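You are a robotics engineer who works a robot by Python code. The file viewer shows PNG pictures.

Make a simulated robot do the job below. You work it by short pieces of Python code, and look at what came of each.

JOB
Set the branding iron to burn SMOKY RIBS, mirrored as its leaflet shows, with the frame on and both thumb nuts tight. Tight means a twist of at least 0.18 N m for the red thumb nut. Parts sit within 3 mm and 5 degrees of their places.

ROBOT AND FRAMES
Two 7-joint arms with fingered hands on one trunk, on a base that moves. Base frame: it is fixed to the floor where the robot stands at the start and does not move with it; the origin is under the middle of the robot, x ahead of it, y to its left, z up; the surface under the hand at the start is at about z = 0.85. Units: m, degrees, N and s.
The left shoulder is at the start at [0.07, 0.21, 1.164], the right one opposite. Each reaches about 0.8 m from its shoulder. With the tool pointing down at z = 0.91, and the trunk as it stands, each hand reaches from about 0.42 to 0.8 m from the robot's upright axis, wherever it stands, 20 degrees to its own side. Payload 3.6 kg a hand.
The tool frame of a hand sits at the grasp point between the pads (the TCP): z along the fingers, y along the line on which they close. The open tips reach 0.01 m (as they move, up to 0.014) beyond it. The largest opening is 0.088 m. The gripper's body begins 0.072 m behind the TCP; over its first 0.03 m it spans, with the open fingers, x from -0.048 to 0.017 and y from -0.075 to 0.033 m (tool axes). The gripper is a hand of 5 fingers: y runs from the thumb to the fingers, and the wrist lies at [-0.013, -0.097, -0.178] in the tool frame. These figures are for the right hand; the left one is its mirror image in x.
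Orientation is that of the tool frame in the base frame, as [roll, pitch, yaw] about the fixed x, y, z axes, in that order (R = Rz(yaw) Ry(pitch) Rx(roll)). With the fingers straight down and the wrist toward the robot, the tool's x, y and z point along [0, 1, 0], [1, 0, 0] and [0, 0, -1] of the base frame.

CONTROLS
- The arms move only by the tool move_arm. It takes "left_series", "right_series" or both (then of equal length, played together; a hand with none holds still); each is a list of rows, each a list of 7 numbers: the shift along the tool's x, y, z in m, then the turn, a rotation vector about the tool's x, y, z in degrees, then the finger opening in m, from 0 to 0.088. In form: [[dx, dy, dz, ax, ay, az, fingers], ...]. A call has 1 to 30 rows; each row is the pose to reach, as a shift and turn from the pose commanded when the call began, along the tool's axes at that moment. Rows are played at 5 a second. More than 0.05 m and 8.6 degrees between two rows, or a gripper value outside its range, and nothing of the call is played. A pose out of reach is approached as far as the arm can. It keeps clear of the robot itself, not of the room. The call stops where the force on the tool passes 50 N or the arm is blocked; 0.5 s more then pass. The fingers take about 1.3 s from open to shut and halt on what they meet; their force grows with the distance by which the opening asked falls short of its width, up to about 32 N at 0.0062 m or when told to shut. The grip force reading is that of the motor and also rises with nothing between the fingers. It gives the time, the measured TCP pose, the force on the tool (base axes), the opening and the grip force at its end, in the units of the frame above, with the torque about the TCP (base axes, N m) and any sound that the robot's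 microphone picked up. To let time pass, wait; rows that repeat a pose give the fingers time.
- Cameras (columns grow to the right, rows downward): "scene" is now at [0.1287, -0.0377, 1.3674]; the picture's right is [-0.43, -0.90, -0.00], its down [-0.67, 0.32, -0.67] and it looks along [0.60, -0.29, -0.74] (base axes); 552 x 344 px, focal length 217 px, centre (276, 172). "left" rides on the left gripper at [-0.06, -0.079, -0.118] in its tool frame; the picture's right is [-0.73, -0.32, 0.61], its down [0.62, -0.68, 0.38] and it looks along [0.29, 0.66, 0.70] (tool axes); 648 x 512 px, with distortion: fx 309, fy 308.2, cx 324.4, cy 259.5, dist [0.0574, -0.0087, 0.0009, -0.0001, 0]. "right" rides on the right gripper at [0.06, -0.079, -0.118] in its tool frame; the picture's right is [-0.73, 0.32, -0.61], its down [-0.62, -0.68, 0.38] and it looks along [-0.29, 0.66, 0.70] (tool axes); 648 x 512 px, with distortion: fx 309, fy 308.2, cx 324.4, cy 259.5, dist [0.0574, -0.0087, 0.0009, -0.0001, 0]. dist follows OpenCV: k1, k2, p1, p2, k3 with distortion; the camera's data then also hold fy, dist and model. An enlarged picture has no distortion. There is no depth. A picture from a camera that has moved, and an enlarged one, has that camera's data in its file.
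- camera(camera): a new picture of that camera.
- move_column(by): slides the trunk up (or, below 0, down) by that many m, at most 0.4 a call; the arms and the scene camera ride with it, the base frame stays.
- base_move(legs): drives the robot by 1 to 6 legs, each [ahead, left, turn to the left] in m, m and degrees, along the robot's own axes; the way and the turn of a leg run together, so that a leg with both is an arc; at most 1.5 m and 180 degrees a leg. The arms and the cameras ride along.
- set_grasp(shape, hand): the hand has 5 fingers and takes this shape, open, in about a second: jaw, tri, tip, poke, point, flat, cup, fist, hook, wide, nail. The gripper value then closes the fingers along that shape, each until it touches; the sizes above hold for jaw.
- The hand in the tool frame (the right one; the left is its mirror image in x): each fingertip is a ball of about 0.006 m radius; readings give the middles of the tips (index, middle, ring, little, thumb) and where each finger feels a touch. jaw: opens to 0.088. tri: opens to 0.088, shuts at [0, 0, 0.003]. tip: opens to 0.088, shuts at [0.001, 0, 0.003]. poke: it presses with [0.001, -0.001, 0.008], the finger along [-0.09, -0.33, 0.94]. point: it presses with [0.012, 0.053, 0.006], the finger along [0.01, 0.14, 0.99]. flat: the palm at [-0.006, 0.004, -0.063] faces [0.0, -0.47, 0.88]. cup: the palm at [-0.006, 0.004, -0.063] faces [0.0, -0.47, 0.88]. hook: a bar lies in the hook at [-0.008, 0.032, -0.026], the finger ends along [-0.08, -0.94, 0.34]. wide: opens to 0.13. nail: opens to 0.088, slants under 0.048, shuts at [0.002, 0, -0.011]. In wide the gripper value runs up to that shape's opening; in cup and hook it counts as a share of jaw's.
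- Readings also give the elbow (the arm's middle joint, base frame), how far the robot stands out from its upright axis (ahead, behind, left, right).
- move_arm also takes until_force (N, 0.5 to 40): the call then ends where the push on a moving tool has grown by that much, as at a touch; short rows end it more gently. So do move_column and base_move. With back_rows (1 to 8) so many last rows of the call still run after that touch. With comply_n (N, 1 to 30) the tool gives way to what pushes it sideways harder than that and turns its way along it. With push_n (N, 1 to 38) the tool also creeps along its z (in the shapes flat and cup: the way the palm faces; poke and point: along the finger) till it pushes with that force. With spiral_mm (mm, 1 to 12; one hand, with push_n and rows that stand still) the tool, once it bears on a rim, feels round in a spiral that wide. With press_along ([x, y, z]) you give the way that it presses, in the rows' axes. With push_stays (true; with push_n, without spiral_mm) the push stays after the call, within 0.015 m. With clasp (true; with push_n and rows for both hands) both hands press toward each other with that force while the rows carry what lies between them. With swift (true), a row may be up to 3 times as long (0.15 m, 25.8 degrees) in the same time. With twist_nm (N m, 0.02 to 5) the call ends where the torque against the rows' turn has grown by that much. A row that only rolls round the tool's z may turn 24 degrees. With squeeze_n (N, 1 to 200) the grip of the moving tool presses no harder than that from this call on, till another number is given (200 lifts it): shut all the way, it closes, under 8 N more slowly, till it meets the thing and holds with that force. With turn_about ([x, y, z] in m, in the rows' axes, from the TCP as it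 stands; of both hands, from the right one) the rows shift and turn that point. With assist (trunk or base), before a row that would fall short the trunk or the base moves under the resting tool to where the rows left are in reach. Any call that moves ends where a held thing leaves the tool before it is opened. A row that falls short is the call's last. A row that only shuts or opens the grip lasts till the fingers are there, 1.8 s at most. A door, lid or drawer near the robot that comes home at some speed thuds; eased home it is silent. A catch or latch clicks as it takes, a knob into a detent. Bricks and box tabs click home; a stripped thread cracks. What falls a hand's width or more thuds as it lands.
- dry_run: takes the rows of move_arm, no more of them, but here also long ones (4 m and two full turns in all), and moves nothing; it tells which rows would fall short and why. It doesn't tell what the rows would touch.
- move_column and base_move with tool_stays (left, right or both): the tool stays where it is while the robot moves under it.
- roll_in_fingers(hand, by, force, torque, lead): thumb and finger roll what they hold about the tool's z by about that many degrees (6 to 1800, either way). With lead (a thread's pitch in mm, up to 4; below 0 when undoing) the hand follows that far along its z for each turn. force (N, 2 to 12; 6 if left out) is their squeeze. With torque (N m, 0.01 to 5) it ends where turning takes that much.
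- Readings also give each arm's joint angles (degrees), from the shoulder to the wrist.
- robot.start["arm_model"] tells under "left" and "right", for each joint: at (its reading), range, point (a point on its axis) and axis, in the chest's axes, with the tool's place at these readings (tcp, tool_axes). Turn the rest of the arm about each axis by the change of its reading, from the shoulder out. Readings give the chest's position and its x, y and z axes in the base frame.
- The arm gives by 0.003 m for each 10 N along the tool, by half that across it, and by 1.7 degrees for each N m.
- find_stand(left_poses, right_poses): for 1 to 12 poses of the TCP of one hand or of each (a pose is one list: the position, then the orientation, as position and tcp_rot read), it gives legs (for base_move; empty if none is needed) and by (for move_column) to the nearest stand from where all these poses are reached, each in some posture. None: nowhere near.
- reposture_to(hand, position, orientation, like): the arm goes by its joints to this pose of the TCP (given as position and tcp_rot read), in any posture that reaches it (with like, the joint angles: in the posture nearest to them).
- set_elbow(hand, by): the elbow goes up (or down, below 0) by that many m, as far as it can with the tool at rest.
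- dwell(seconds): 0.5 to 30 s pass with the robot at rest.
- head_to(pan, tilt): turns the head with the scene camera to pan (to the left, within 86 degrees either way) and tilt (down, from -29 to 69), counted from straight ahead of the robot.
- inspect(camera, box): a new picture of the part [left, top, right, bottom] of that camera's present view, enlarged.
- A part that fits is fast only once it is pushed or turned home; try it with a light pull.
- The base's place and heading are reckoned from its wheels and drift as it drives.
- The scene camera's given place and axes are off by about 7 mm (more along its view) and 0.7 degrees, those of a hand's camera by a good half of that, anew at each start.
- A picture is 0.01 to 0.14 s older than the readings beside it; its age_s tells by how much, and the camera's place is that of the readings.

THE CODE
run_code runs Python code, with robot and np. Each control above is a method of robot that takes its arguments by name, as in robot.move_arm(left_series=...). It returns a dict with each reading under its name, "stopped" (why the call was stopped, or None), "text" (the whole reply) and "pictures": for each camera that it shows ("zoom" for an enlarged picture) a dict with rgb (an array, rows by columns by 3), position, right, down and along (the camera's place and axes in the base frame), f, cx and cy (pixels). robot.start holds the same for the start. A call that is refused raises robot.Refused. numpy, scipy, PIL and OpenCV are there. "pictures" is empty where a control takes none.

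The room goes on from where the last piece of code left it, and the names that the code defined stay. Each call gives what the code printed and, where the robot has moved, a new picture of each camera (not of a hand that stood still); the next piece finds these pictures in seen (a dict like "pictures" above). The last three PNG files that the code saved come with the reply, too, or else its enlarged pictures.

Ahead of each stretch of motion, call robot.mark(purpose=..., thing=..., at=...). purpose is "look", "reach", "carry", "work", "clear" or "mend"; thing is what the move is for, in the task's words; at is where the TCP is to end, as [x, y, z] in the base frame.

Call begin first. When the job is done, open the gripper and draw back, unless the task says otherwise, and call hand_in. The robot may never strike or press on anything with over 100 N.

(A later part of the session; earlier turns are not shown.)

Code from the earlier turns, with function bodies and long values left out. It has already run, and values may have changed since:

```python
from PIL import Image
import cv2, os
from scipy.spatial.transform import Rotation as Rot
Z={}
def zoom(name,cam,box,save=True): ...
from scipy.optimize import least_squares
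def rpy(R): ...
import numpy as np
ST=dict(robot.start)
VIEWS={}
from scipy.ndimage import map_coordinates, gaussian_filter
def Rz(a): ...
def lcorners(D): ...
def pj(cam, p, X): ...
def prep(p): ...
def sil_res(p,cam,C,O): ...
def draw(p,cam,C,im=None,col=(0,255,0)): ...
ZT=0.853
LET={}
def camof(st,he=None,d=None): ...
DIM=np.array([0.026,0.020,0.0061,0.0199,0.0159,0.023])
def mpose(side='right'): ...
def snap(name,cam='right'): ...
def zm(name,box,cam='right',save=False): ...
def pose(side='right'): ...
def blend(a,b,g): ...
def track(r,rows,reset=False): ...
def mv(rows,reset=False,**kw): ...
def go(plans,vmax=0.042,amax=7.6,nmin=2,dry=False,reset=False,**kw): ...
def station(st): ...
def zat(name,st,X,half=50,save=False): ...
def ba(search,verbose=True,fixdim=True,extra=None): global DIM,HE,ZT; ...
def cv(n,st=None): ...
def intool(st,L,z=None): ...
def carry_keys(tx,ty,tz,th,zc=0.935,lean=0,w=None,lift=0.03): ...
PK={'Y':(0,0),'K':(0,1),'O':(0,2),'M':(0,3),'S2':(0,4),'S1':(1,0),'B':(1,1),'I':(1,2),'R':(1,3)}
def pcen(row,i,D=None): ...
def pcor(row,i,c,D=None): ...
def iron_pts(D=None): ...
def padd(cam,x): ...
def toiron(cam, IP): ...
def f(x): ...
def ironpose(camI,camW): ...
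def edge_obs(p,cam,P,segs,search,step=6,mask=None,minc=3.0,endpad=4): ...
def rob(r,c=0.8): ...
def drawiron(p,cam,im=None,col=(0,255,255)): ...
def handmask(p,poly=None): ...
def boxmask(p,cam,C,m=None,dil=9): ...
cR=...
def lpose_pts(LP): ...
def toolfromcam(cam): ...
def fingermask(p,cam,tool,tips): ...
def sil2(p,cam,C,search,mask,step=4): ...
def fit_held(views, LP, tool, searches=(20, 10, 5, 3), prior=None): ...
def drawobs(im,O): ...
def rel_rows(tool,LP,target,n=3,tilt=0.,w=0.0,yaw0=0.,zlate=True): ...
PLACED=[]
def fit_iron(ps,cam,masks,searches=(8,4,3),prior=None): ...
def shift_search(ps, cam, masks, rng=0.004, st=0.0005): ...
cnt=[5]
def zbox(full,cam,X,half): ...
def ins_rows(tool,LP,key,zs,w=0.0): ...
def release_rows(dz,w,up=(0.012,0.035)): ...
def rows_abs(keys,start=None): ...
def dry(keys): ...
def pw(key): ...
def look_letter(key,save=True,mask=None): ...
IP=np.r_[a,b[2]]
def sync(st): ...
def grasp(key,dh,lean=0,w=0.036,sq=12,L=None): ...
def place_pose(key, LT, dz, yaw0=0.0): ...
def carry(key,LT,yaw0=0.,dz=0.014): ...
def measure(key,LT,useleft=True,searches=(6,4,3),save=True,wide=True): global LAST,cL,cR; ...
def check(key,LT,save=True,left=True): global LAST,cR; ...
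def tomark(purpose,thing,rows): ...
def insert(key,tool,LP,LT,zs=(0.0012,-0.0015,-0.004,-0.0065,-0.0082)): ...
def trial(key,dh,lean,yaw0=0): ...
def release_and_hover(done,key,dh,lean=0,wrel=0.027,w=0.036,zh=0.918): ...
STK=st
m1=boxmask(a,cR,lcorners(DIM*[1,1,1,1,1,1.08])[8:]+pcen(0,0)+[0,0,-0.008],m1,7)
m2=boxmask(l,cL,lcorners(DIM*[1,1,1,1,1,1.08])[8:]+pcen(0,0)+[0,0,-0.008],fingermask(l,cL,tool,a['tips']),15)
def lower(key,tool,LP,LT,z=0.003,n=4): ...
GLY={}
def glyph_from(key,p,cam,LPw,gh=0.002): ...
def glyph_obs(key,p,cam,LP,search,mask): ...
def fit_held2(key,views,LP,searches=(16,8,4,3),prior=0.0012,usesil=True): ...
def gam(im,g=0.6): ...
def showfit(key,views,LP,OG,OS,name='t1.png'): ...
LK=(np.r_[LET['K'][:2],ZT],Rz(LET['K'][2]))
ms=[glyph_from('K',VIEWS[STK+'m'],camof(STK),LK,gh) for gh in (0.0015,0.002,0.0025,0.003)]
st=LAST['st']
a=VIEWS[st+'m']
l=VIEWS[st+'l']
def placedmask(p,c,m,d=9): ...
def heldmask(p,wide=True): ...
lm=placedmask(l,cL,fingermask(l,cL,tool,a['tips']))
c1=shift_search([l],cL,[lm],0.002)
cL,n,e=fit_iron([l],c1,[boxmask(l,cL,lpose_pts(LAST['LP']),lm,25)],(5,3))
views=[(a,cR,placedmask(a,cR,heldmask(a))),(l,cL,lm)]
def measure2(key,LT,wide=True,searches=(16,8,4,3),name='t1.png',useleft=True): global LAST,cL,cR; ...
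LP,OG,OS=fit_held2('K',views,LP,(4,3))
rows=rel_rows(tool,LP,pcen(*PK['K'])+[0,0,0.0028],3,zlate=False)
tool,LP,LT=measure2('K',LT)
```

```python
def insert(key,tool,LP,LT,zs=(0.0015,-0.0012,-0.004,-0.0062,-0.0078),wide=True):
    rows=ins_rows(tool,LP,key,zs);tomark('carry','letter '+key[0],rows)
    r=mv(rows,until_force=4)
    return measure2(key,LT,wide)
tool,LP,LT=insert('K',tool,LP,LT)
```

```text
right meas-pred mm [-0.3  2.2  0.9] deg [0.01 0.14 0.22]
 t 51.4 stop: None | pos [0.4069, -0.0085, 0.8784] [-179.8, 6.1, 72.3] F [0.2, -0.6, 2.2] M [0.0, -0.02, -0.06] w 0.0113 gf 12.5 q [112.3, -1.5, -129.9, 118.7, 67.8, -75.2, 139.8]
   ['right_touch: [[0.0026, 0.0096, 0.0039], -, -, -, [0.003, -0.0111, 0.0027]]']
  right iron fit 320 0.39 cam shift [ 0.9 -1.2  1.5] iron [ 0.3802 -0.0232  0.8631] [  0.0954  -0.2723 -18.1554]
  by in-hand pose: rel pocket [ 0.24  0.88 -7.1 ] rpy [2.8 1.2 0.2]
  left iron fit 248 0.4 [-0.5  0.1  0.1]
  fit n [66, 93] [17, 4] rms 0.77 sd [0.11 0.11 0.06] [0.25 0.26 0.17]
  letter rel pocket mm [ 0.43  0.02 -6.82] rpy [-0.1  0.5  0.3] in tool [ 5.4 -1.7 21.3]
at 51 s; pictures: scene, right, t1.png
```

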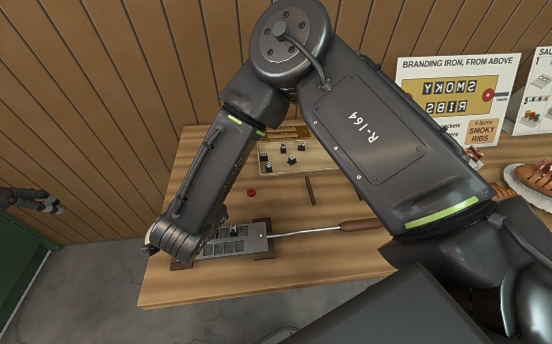

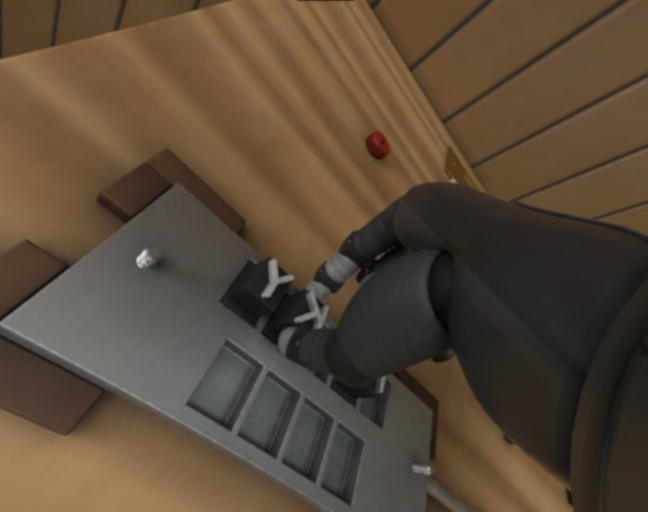

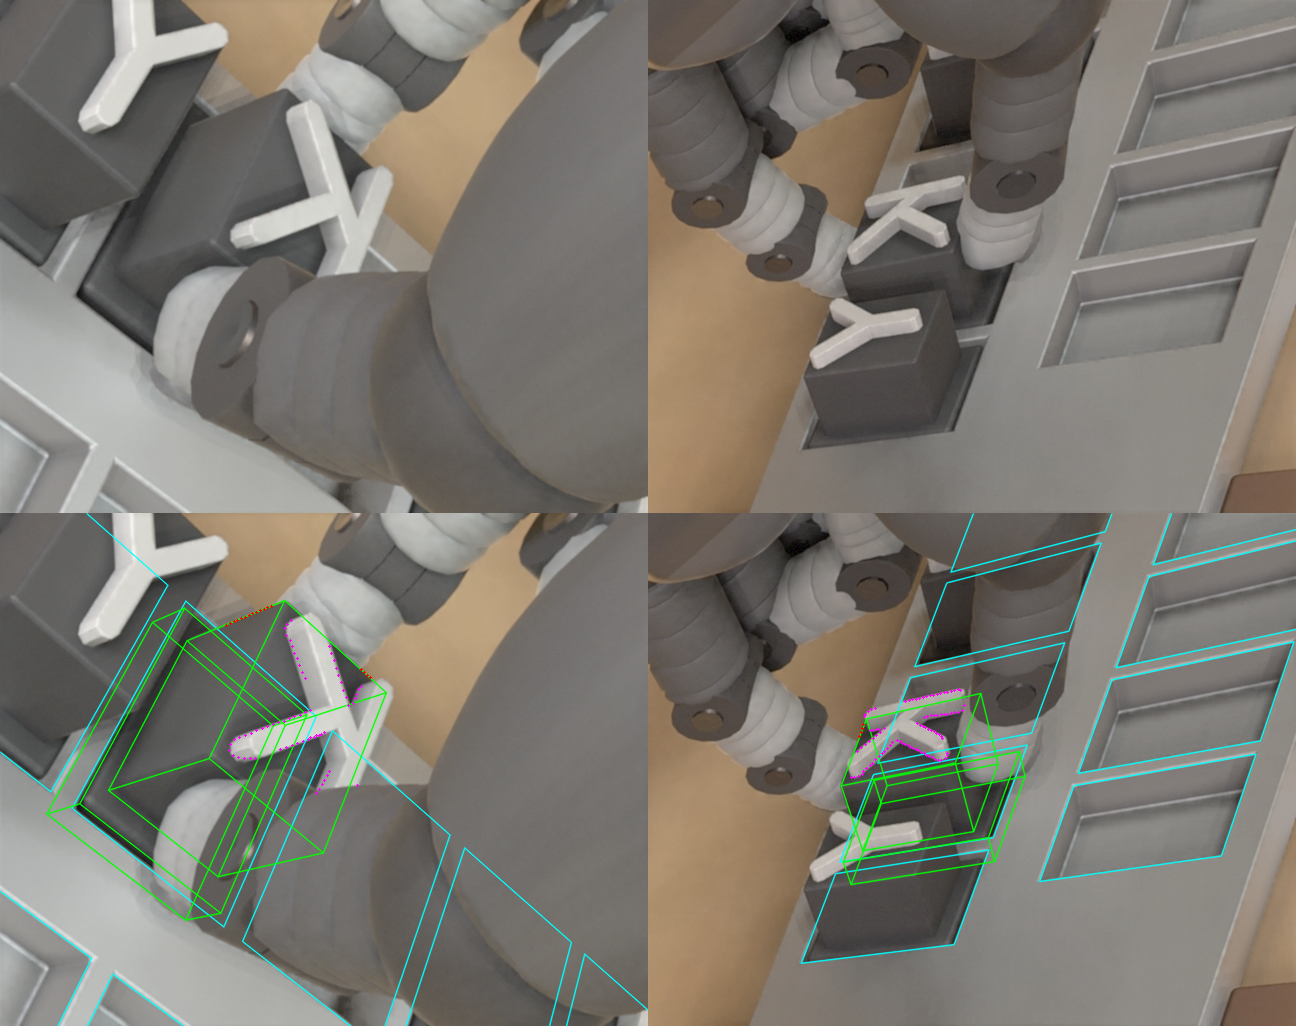

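```python
IP=np.array([0.3808,-0.0238,0.8635,-18.05])
Lf,st=release_and_hover('K','O',0)
zoom('s8','scene',[190,205,270,262],False);Image.fromarray(Z['s8']['rgb']).save('t2.png')
```

```text
right meas-pred mm [ 0.5  0.1 -0.4] deg [0.01 0.11 0.17]
 t 53.1 stop: None | pos [0.4076, -0.0101, 0.8773] [-179.8, 6.1, 72.3] F [0.9, -0.2, -0.2] M [0.01, -0.01, 0.05] w 0.0265 gf 0.0 q [112.2, -1.4, -130.0, 118.8, 67.7, -75.2, 139.9]
right meas-pred mm [-1.5 -2.5  0.2] deg [ 0.41 -0.07 -0.07]
 t 56.5 stop: None | pos [0.6019, -0.2269, 0.9182] [179.6, -0.1, 155.5] F [0.3, 0.3, 0.1] M [-0.01, 0.01, 0.02] w 0.0337 gf 0.0 q [90.3, 46.7, -104.3, 72.1, 125.3, -50.8, -54.9]
   O fit [ 0.6038 -0.2239 65.648 ] 98 0.19 change [0.4 0.5 0.1] in tool (array([-0.0001,  0.0016,  0.0622]), np.float64(0.11509665884886999))
at 56 s; pictures: scene, right, t1.png, t2.png
```

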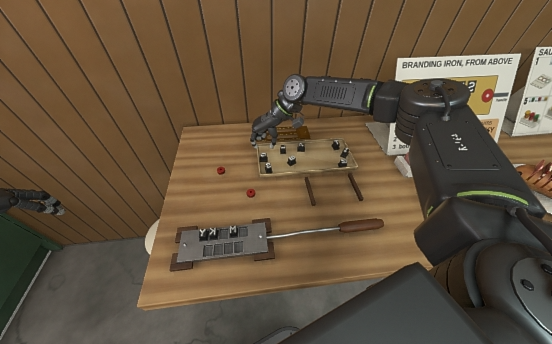

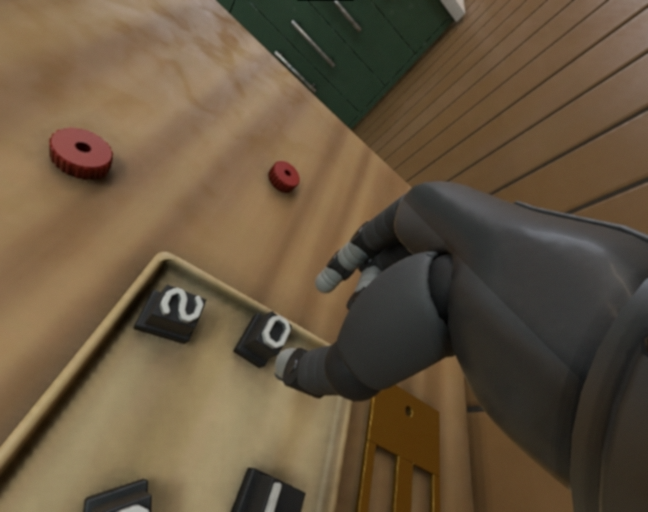

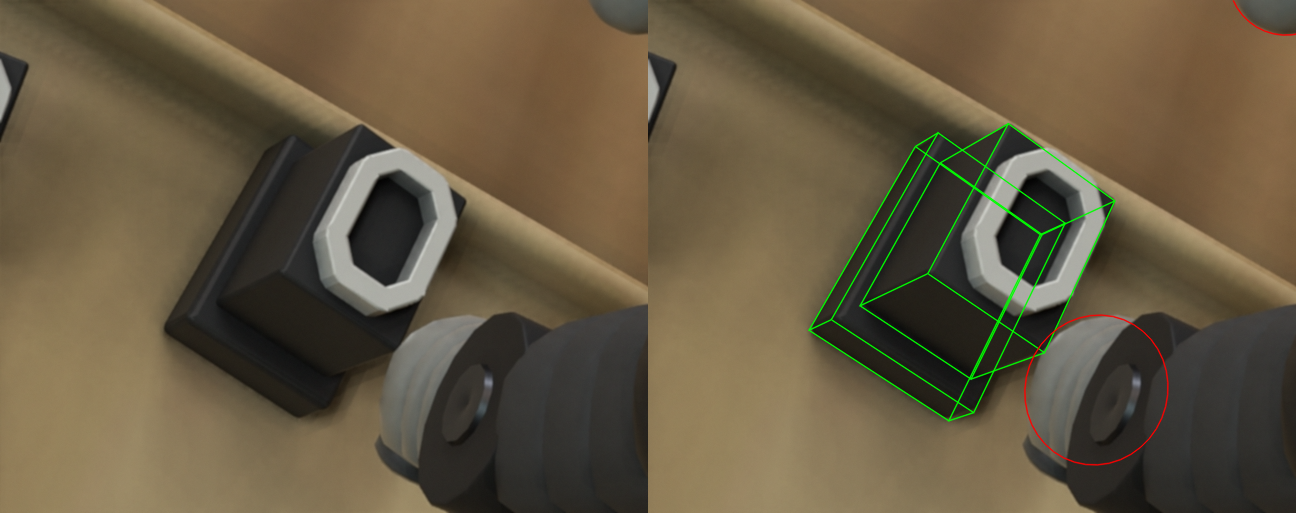

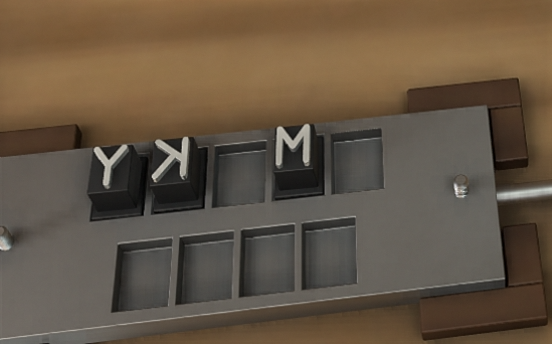

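```python
STO=st;zm(st+'a',[120,270,230,355]);zm(st+'f',[340,375,480,512]);zm(st+'n',[245,145,325,210]);zm(st+'o',[35,115,130,195])
def glyph_from(key,p,cam,LPw,gh=0.0025):
    s=20000;N=520;g=(np.arange(N)-N/2+.5)/s;X,Yy=np.meshgrid(g,g,indexing='ij')
    im=gaussian_filter(p['rgb'].astype(float),(0.7,0.7,0));l=im.mean(2);neutral=(im[...,0]-im[...,2])/(im[...,0]+im[...,2]+1)<0.16
    ms=[]
    for z in (DIM[5],DIM[5]+gh/2,DIM[5]+gh):
        uv=pj(cam,p,np.stack([X.ravel(),Yy.ravel(),np.full(X.size,z)],1)@LPw[1].T+LPw[0])
        ms.append(map_coordinates(l*neutral,uv.T[::-1],order=1).reshape(N,N))
    v=np.min(ms,0);inside=(np.abs(X)<0.0098)&(np.abs(Yy)<0.0078)
    thr=0.5*(np.percentile(v[inside],92)*0.7+np.percentile(v[inside],20))
    m=((v>thr)&inside).astype(np.uint8);m=cv2.morphologyEx(m,cv2.MORPH_CLOSE,np.ones((7,7),np.uint8));m=cv2.morphologyEx(m,cv2.MORPH_OPEN,np.ones((9,9),np.uint8))
    sm=gaussian_filter(m.astype(float),5);gx,gy=np.gradient(sm)
    cs,_=cv2.findContours(m,cv2.RETR_LIST,cv2.CHAIN_APPROX_NONE);P=[]
    for c in cs:
        c=c[::12,0]
        if len(c)<8: continue
        for j,i in c:
            n=-np.array([gx[i,j],gy[i,j]]);n/=np.linalg.norm(n)+1e-9;P.append([g[i],g[j],*n])
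    GLY[key]=dict(P=np.array(P),m=m,gh=gh,g=g);i,j=np.where(m);print('  glyph extent mm',(i.min()-260)/20,(i.max()-260)/20,(j.min()-260)/20,(j.max()-260)/20);return m
def pick_and_carry(key,Lf,st,dh,yaw0=0,sq=8,lean=0,dz=0.011,w=0.036):
    wide=abs(dh)%180==0
    LET[key]=Lf;glyph_from(key,VIEWS[st+'m'],camof(st),(np.r_[Lf[:2],ZT],Rz(Lf[2])));sync(st)
    LT=grasp(key,dh,lean=lean,sq=sq,w=w);os.rename('t1.png','t2.png')
    if ST['right_width']>0.006 and carry(key,LT,yaw0,dz): return measure2(key,LT,wide)
tool,LP,LT=pick_and_carry('O',Lf,st,0)
```

```text
glyph extent mm -8.35 9.45 -7.15 6.6
right meas-pred mm [ 0.3 -0.2  0.6] deg [ 0.26  0.1  -0.25]
 t 59.2 stop: None | pos [0.6045, -0.2243, 0.8772] [179.8, -0.2, 155.4] F [0.7, 0.0, 0.6] M [0.02, -0.01, -0.01] w 0.0144 gf 7.6 q [84.7, 44.7, -102.9, 68.7, 125.0, -48.2, -58.0]
   ['right_touch: [[0.0004, 0.0099, 0.0043], -, -, -, [0.0002, -0.0118, 0.0033]]']
  fit n [90] rms 0.31 sd [0.28 0.2  0.52] [0.56 0.46 0.21]
  in tool [ 0.7 -0.9 22. ] letter rpy [-0.7  2.5 66.2] was 65.6
to [ 0.3996 -0.0307  0.8965] -18.731430195425574 0
15 rows: every row is in reach
right meas-pred mm [0.1 0.5 0.3] deg [ 0.19 -0.06  0.23]
 t 62.8 stop: None | pos [0.3997, -0.0302, 0.8968] [180.0, -0.2, 71.5] F [-0.3, 0.4, -0.3] M [0.01, -0.01, 0.01] w 0.0139 gf 7.5 q [110.7, 8.6, -126.8, 127.6, 59.7, -79.4, 143.8]
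   ['right_touch: [[-0.0001, 0.009, 0.0044], -, -, -, [0.0002, -0.0104, 0.0029]]']
  right iron fit 382 0.35 cam shift [1.  0.1 0.2] iron [ 0.3804 -0.0237  0.8635] [  0.0686  -0.2988 -18.1837]
  by in-hand pose: rel pocket [ 0.56  0.4  11.07] rpy [-0.8  2.9  0.2]
  left iron fit 317 0.39 [ 0.4 -0.5 -0.8]
  fit n [96, 124] [67, 28] rms 0.81 sd [0.04 0.04 0.05] [0.09 0.09 0.14]
  letter rel pocket mm [-0.18  1.03 12.52] rpy [-0.7  1.7  0.6] in tool [ 1.3 -1.7 20.5]
at 63 s; pictures: scene, right, t2.png, t1.png
```

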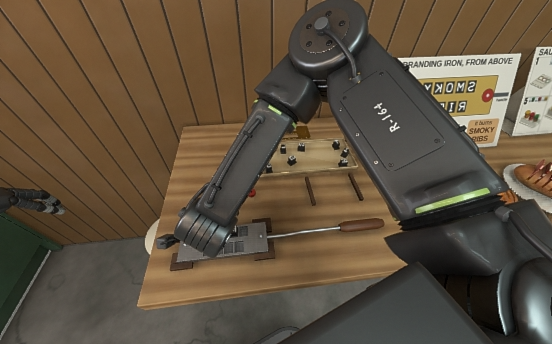

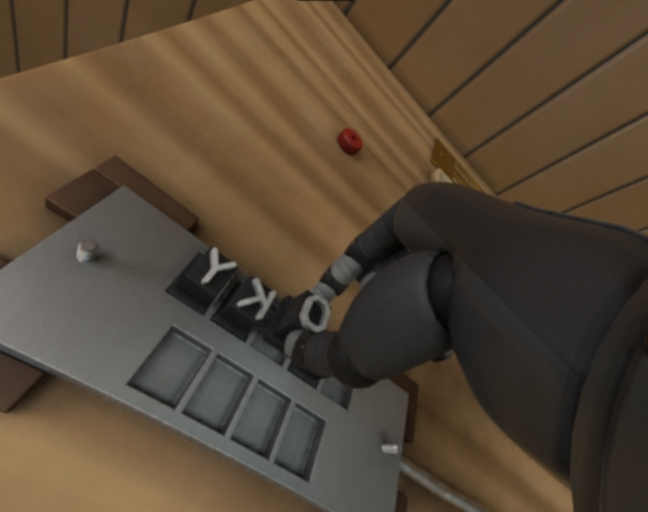

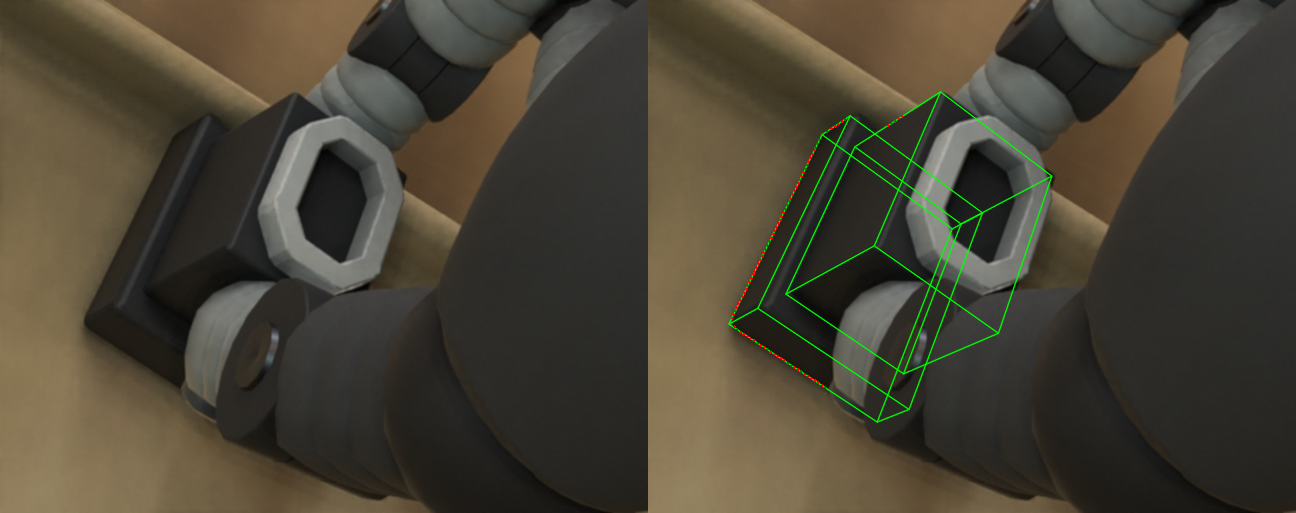

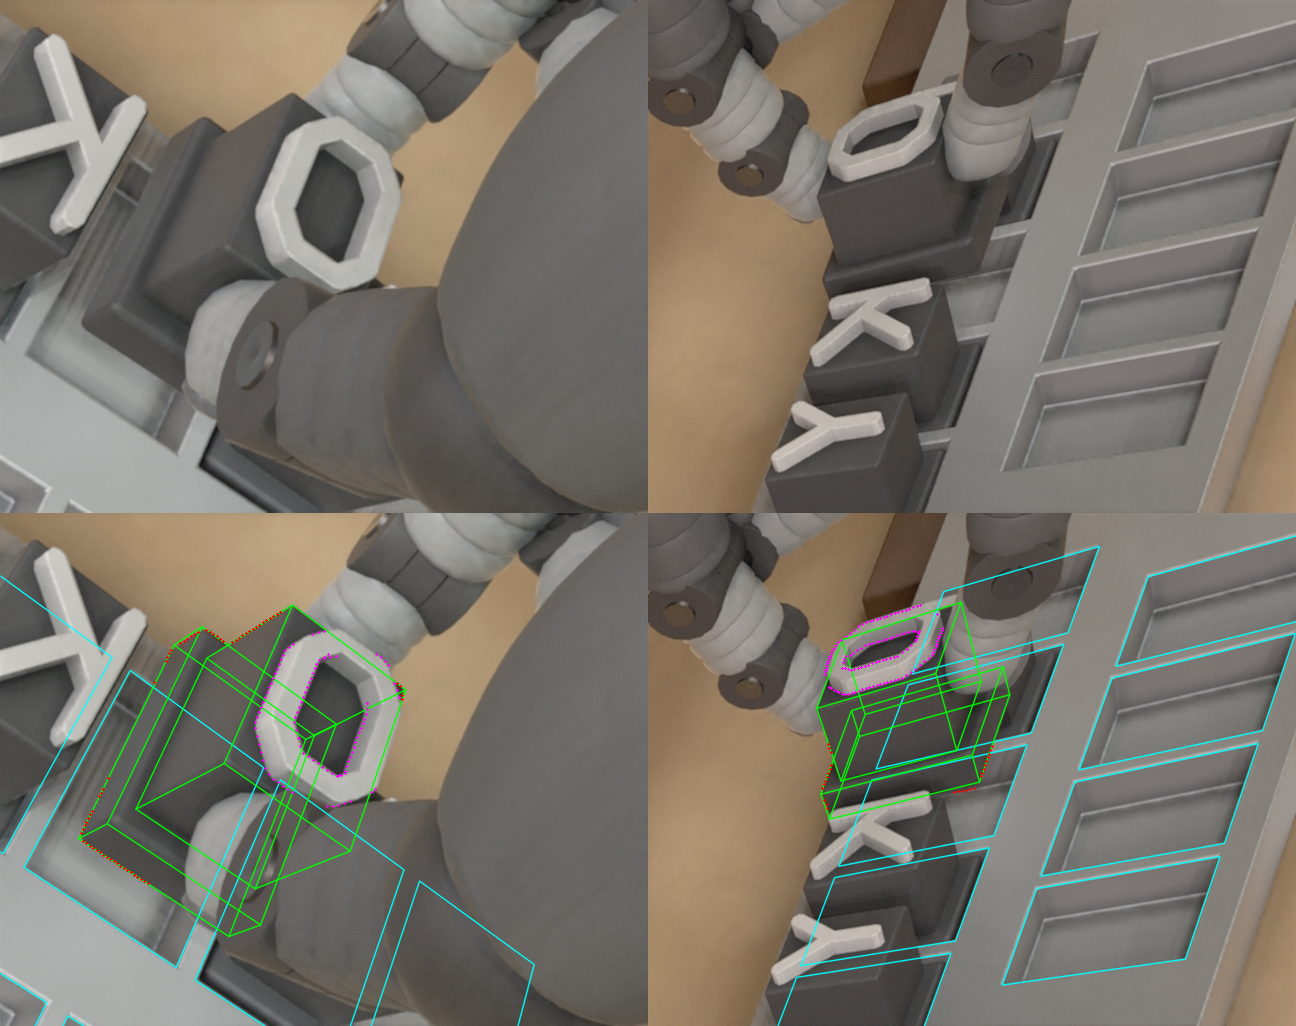

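```python
def gmask(p,cam,LPw,z0,z1):
    s=20000;N=520;g=(np.arange(N)-N/2+.5)/s;X,Yy=np.meshgrid(g,g,indexing='ij')
    im=gaussian_filter(p['rgb'].astype(float),(0.7,0.7,0));l=im.mean(2)*((im[...,0]-im[...,2])/(im[...,0]+im[...,2]+1)<0.16)
    v=np.min([map_coordinates(l,pj(cam,p,np.stack([X.ravel(),Yy.ravel(),np.full(X.size,z)],1)@LPw[1].T+LPw[0]).T[::-1],order=1).reshape(N,N) for z in(z0,(z0+z1)/2,z1)],0)
    inside=(np.abs(X)<0.0105)&(np.abs(Yy)<0.0085);thr=0.5*(np.percentile(v[inside],92)*0.7+np.percentile(v[inside],20))
    return (v>thr)&inside
LO=(np.r_[LET['O'][:2],ZT],Rz(LET['O'][2]));res=[]
for z0 in (0.023,0.0235,0.024):
  for z1 in (0.0255,0.026,0.0265,0.027):
    m=gmask(VIEWS[STO+'m'],camof(STO),LO,z0,z1);res.append((round((m^m[::-1]).sum()/m.sum(),3),round((m^m[:,::-1]).sum()/m.sum(),3),round((m^m[::-1,::-1]).sum()/m.sum(),3),z0,z1))
for r in sorted(res)[:6]:print(r)
Image.fromarray((np.hstack([gmask(VIEWS[STO+'m'],camof(STO),LO,*z)[::-1,::-1] for z in[(0.023,0.027),(0.0235,0.0265),(0.024,0.026)]])*255).astype(np.uint8)[::2,::2]).save('t2.png')
```

```text
(np.float64(0.201), np.float64(0.328), np.float64(0.413), 0.024, 0.027)
(np.float64(0.231), np.float64(0.255), np.float64(0.351), 0.0235, 0.027)
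(np.float64(0.241), np.float64(0.211), np.float64(0.332), 0.024, 0.0265)
(np.float64(0.328), np.float64(0.151), np.float64(0.341), 0.024, 0.026)
(np.float64(0.337), np.float64(0.15), np.float64(0.364), 0.0235, 0.0265)
(np.float64(0.342), np.float64(0.218), np.float64(0.365), 0.023, 0.027)
at 63 s; pictures: t2.png
```

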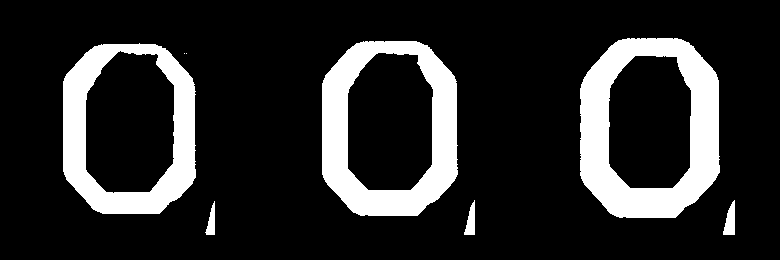

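```python
import inspect as _i
GZ=0.024
def glyph_from(key,p,cam,LPw,gh=0.002):
    s=20000;N=520;g=(np.arange(N)-N/2+.5)/s;X,Yy=np.meshgrid(g,g,indexing='ij')
    im=gaussian_filter(p['rgb'].astype(float),(0.7,0.7,0));l=im.mean(2);neutral=(im[...,0]-im[...,2])/(im[...,0]+im[...,2]+1)<0.16
    ms=[]
    for z in (GZ,GZ+gh/2,GZ+gh):
        uv=pj(cam,p,np.stack([X.ravel(),Yy.ravel(),np.full(X.size,z)],1)@LPw[1].T+LPw[0])
        ms.append(map_coordinates(l*neutral,uv.T[::-1],order=1).reshape(N,N))
    v=np.min(ms,0);inside=(np.abs(X)<0.0096)&(np.abs(Yy)<0.0076)
    thr=0.5*(np.percentile(v[inside],92)*0.55+np.percentile(v[inside],20))
    m=((v>thr)&inside).astype(np.uint8);m=cv2.morphologyEx(m,cv2.MORPH_CLOSE,np.ones((7,7),np.uint8));m=cv2.morphologyEx(m,cv2.MORPH_OPEN,np.ones((13,13),np.uint8))
    sm=gaussian_filter(m.astype(float),5);gx,gy=np.gradient(sm)
    cs,_=cv2.findContours(m,cv2.RETR_LIST,cv2.CHAIN_APPROX_NONE);P=[]
    for c in cs:
        c=c[::12,0]
        if len(c)<10: continue
        for j,i in c:
            n=-np.array([gx[i,j],gy[i,j]]);n/=np.linalg.norm(n)+1e-9;P.append([g[i],g[j],*n])
    GLY[key]=dict(P=np.array(P),m=m,gh=gh,g=g);i,j=np.where(m);print('  glyph extent mm',(i.min()-260)/20,(i.max()-260)/20,(j.min()-260)/20,(j.max()-260)/20);return m
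def glyph_obs(key,p,cam,LP,search,mask):
    prep(p);G=GLY[key];P=G['P'];gh=G['gh'];c=LP[1].T@(cam[0]-LP[0]);d=c[:2]/c[2]
    facing=(P[:,2:4]@d)>0
    X=np.c_[P[:,:2],np.where(facing,GZ,GZ+gh)]
    ok=np.ones(len(P),bool)
    for t in (0.5,1.0):
        q=P[:,:2]+P[:,2:4]*0.0004+np.where(facing,1,-1)[:,None]*d*gh*t
        ij=np.clip(((q*20000)+260).astype(int),0,519);ok&=G['m'][ij[:,0],ij[:,1]]==0
    uv=pj(cam,p,X@LP[1].T+LP[0]);T=np.c_[-P[:,3],P[:,2],np.zeros(len(P))];uvt=pj(cam,p,(X+T*0.0005)@LP[1].T+LP[0])-uv
    uvn=pj(cam,p,(X+np.c_[P[:,2:4],np.zeros(len(P))]*0.0005)@LP[1].T+LP[0])-uv
    n=np.c_[uvt[:,1],-uvt[:,0]];n/=np.linalg.norm(n,axis=1)[:,None];n*=np.sign((n*uvn).sum(1))[:,None]
    H,W=p['lum'].shape;s=np.arange(-search-3,search+3.01,0.5);out=[]
    for k in np.where(ok)[0]:
        pts=uv[k]+s[:,None]*n[k]
        if pts.min()<2 or pts[:,0].max()>W-3 or pts[:,1].max()>H-3: continue
        l=map_coordinates(p['lum'],pts.T[::-1],order=1);g=l[:-4]-l[4:];sc=s[2:-2];idx=np.arange(4,len(g)-4)
        gg=np.where(l[idx+2+6]<52,g[idx],0);b=np.argmax(gg)
        if gg[b]<8: continue
        b=idx[b];den=g[b-1]-2*g[b]+g[b+1];off=0 if abs(den)<1e-9 else np.clip(0.5*(g[b-1]-g[b+1])/den,-1,1)
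        out.append([*X[k],*(uv[k]+(sc[b]+0.5*off)*n[k]),*n[k]])
    return np.array(out)
m=glyph_from('O',VIEWS[STO+'m'],camof(STO),LO)
LP,OG,OS=fit_held2('O',LAST['views'],LP,(8,4,3));LT=(tool[1].T@(LP[0]-tool[0]),tool[1].T@LP[1])
e=(LP[0]-pcen(*PK['O']))*1000;print(e,rpy(LP[1]),LT[0])
showfit('O',LAST['views'],LP,OG,OS,'t2.png')
if abs(e[0])<1.6 and abs(e[1])<1.6:
    tool,LP,LT=insert('O',tool,LP,LT,zs=(0.008,0.004,0.0005,-0.003,-0.0058,-0.0076))
```

```text
glyph extent mm -8.85 9.2 -7.0 6.95
  fit n [92, 110] [68, 28] rms 0.85 sd [0.04 0.04 0.06] [0.09 0.08 0.14]
[-0.0328  0.9324 12.2638] [-0.8092  1.6296  0.6878] [ 0.0012 -0.0015  0.0208]
right meas-pred mm [-0.3  1.5  1.3] deg [-0.04  0.01  0.07]
 t 64.3 stop: None | pos [0.3991, -0.03, 0.878] [180.0, 0.0, 70.7] F [0.0, -0.9, 3.5] M [0.0, -0.03, -0.03] w 0.0139 gf 7.6 q [110.9, 4.9, -131.1, 125.9, 58.9, -76.1, 147.8]
   ['right_touch: [[0.0003, 0.0091, 0.0043], -, -, -, [-0.0004, -0.011, 0.0024]]']
  right iron fit 337 0.35 cam shift [ 1.1  0.5 -0.1] iron [ 0.3804 -0.0239  0.8638] [  0.1239  -0.2887 -17.9949]
  by in-hand pose: rel pocket [-0.4   0.23 -7.58] rpy [-0.9  1.6 -0.2]
  left iron fit 268 0.41 [-1.   0.2  0.6]
  fit n [106, 117] [15, 0] rms 0.81 sd [0.13 0.1  0.07] [0.21 0.24 0.3 ]
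  letter rel pocket mm [ 0.24  0.19 -7.52] rpy [0.1 0.1 0.1] in tool [ 1.2 -0.9 20.7]
at 64 s; pictures: scene, right, t2.png, t1.png
```

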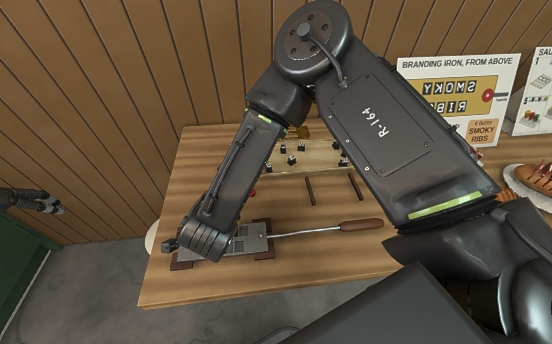

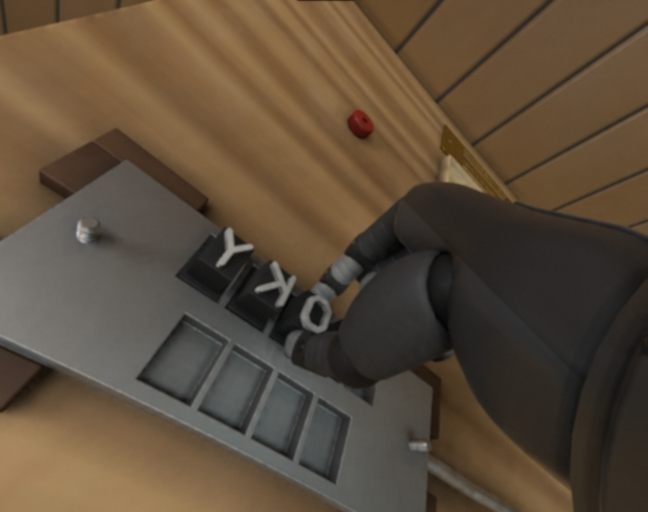

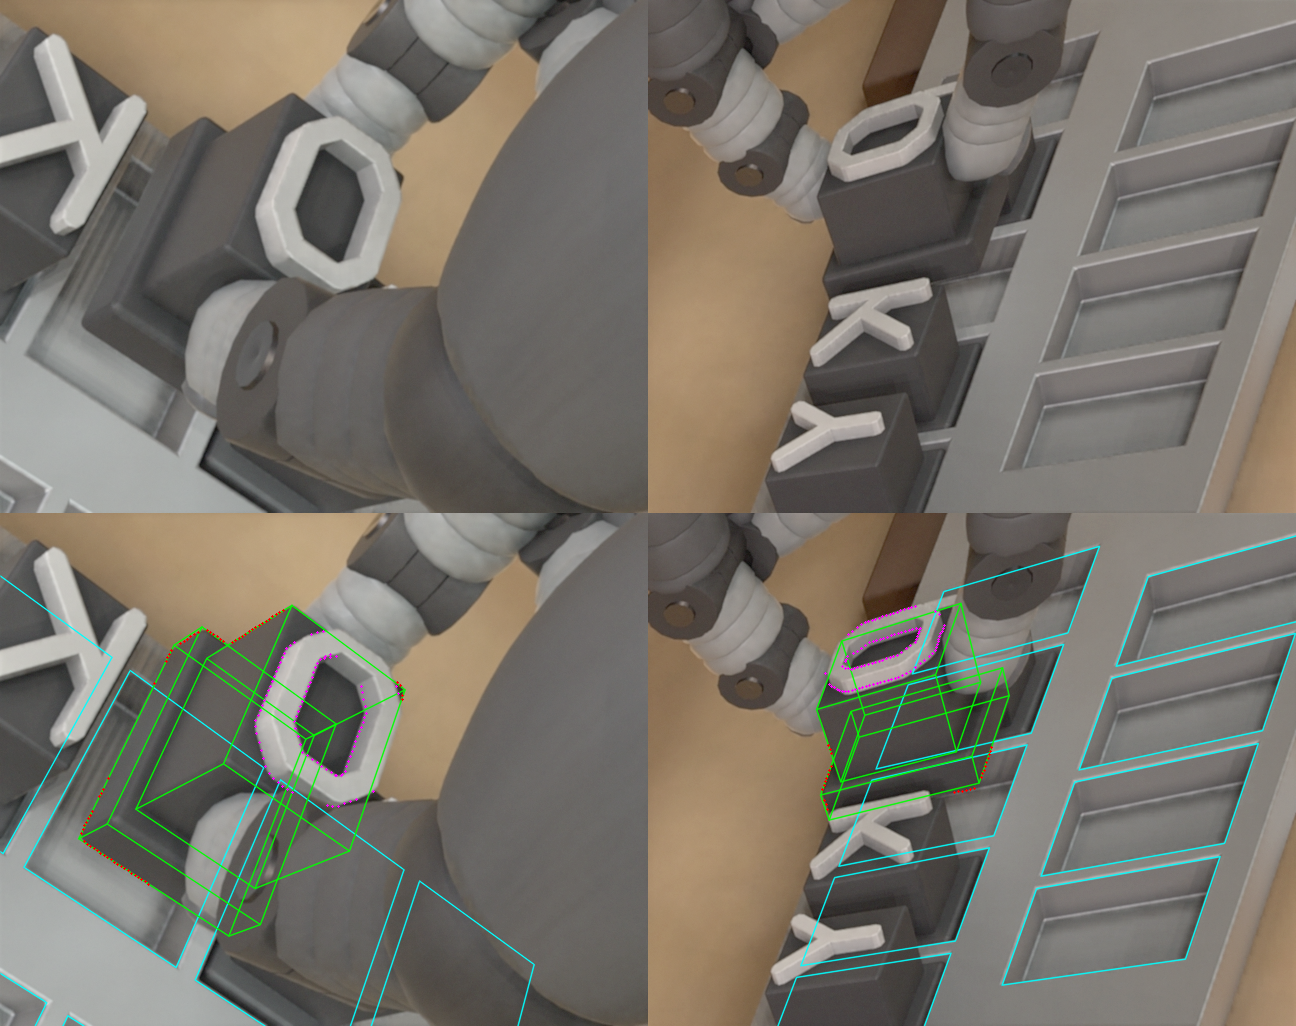

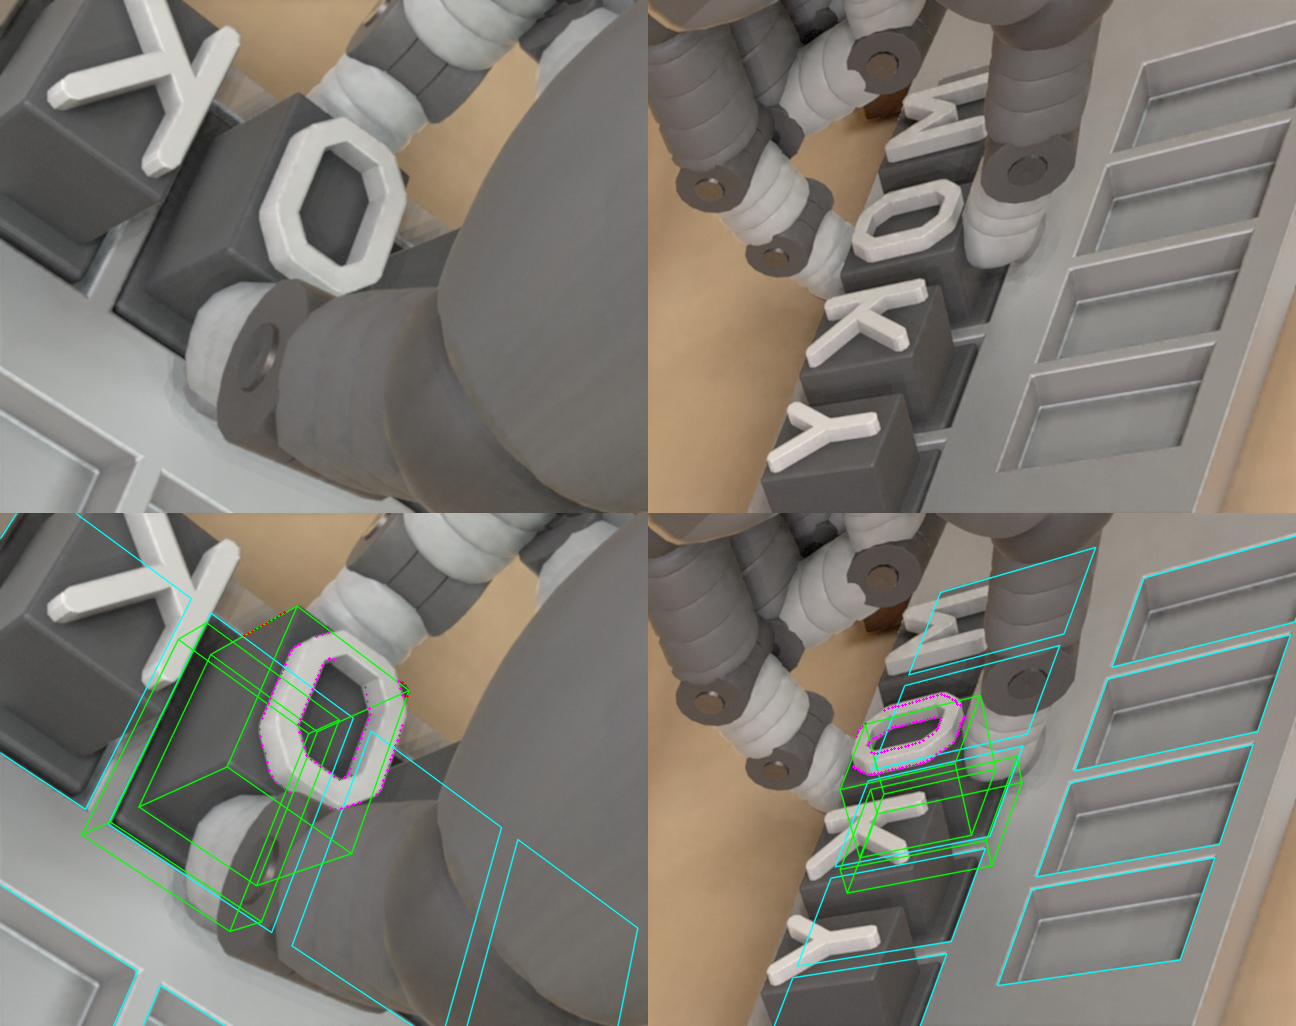

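```python
Lf,st=release_and_hover('O','S2',0)
zoom('s8','scene',[190,205,270,262],False);Image.fromarray(Z['s8']['rgb']).save('t2.png')
```

```text
right meas-pred mm [ 0.2  0.4 -1.5] deg [0.   0.11 0.06]
 t 66.0 stop: None | pos [0.3995, -0.0308, 0.8754] [-179.9, 0.0, 70.7] F [0.5, -0.4, 0.1] M [-0.02, 0.01, -0.02] w 0.0257 gf 0.1 q [110.7, 4.8, -131.2, 125.8, 58.7, -76.0, 147.9]
right meas-pred mm [-0.7 -1.4  0.1] deg [-0.01 -0.22 -0.04]
 t 69.4 stop: None | pos [0.5947, -0.3647, 0.9181] [179.9, 0.2, 150.2] F [-0.4, 0.1, 0.3] M [0.02, 0.01, -0.02] w 0.0337 gf 0.0 q [90.4, 55.4, -105.1, 60.5, 133.0, -59.4, -69.6]
   S2 fit [ 0.5956 -0.3633 60.0899] 114 0.23 change [ 0.2  0.  -0.2] in tool (array([-0.0002,  0.0008,  0.0624]), np.float64(-0.12646331452339155))
at 69 s; pictures: scene, right, t1.png, t2.png
```

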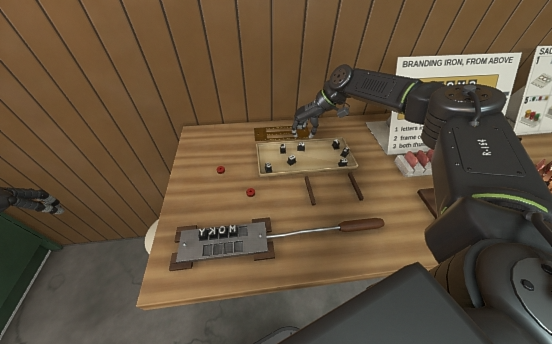

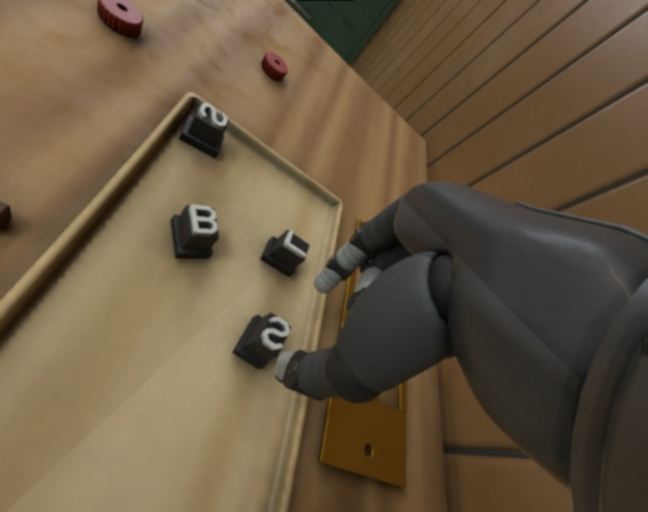

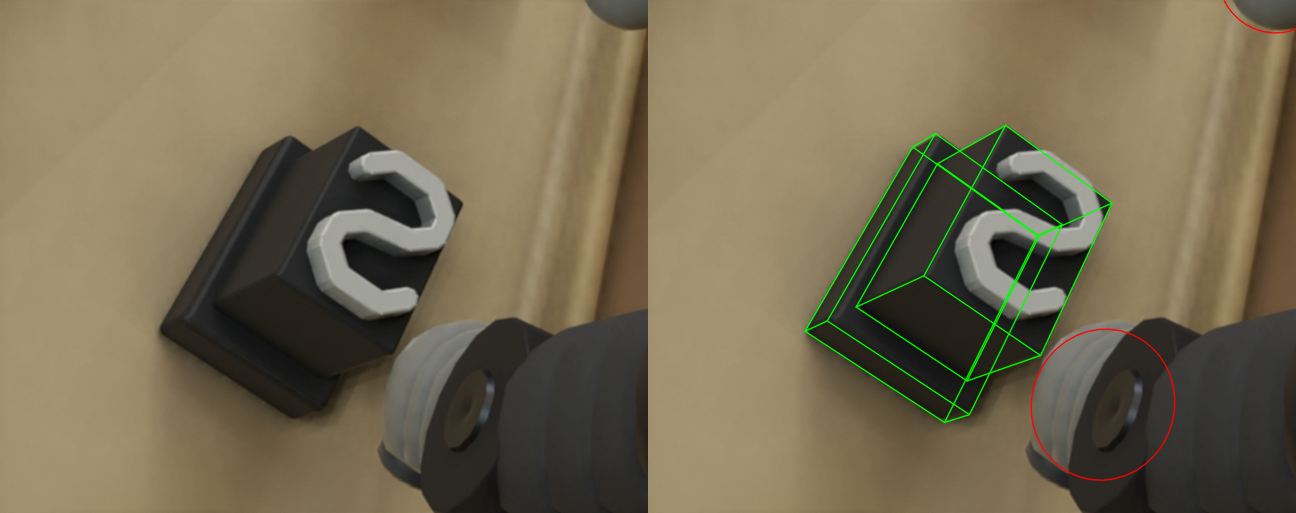

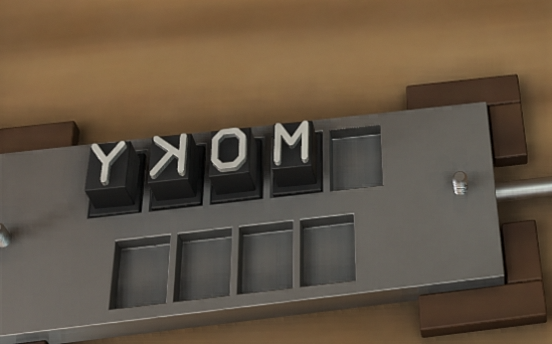

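```python
STS=st;zm(st+'f',[305,380,425,500]);zm(st+'b',[150,190,240,270])
m=glyph_from('S2',VIEWS[st+'m'],camof(st),(np.r_[Lf[:2],ZT],Rz(Lf[2])))
best=min(((m^np.roll(m[::-1,::-1],(a,b),(0,1))).sum()/m.sum(),a,b) for a in range(-16,17,2) for b in range(-16,17,2));print(best)
m2=np.roll(m[::-1,::-1],best[1:],(0,1))
Image.fromarray((np.dstack([m,m2,m2])[::-1,::-1]*255).astype(np.uint8)).save('t3.png')
if best[0]<0.35:
    tool,LP,LT=pick_and_carry('S2',Lf,st,0)
```

```text
glyph extent mm -8.95 9.1 -6.9 6.95
(np.float64(0.1226126582278481), 8, 6)
  glyph extent mm -8.95 9.1 -6.9 6.95
right meas-pred mm [-0.8 -1.3 -0.5] deg [-0.06 -0.31  0.11]
 t 72.9 stop: None | pos [0.5952, -0.3649, 0.8761] [179.9, 0.3, 150.2] F [0.3, 0.2, 0.0] M [0.0, -0.01, 0.0] w 0.0135 gf 7.7 q [85.3, 53.2, -105.6, 57.0, 135.9, -56.1, -74.4]
   ['right_touch: [[0.0005, 0.0074, 0.004], -, -, -, [0.0, -0.0117, 0.0018]]']
  fit n [103] rms 0.49 sd [0.25 0.13 0.45] [0.44 0.45 0.18]
  in tool [ 1.4 -1.8 21.4] letter rpy [-0.1  1.  61.2] was 60.1
to [ 0.3852 -0.0776  0.8959] -19.08983406602394 0
14 rows: every row is in reach
right meas-pred mm [ 0.   1.6 -1.4] deg [0.22 0.03 0.19]
 t 77.0 stop: None | pos [0.3852, -0.076, 0.8945] [-179.9, -0.2, 71.1] F [-0.6, 0.7, -1.2] M [0.01, -0.01, 0.0] w 0.0128 gf 7.5 q [112.3, 15.4, -131.5, 135.3, 54.4, -79.1, 146.1]
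   ['right_touch: [[0.0011, 0.0077, 0.0032], -, -, -, [0.001, -0.0118, 0.0032]]']
  right iron fit 300 0.37 cam shift [ 1.7  0.4 -0.2] iron [ 0.3797 -0.0243  0.864 ] [ -0.1113  -0.2848 -18.149 ]
  by in-hand pose: rel pocket [0.7  1.82 9.85] rpy [0.3 1.4 0.2]
  left iron fit 290 0.4 [ 0.6 -0.1 -0.7]
  fit n [101, 81] [65, 34] rms 0.80 sd [0.04 0.05 0.06] [0.12 0.07 0.14]
  letter rel pocket mm [ 0.38  2.72 10.86] rpy [ 0.3  0.  -1. ] in tool [ 2.3 -2.1 20.4]
at 77 s; pictures: scene, right, t3.png, t2.png, t1.png
```

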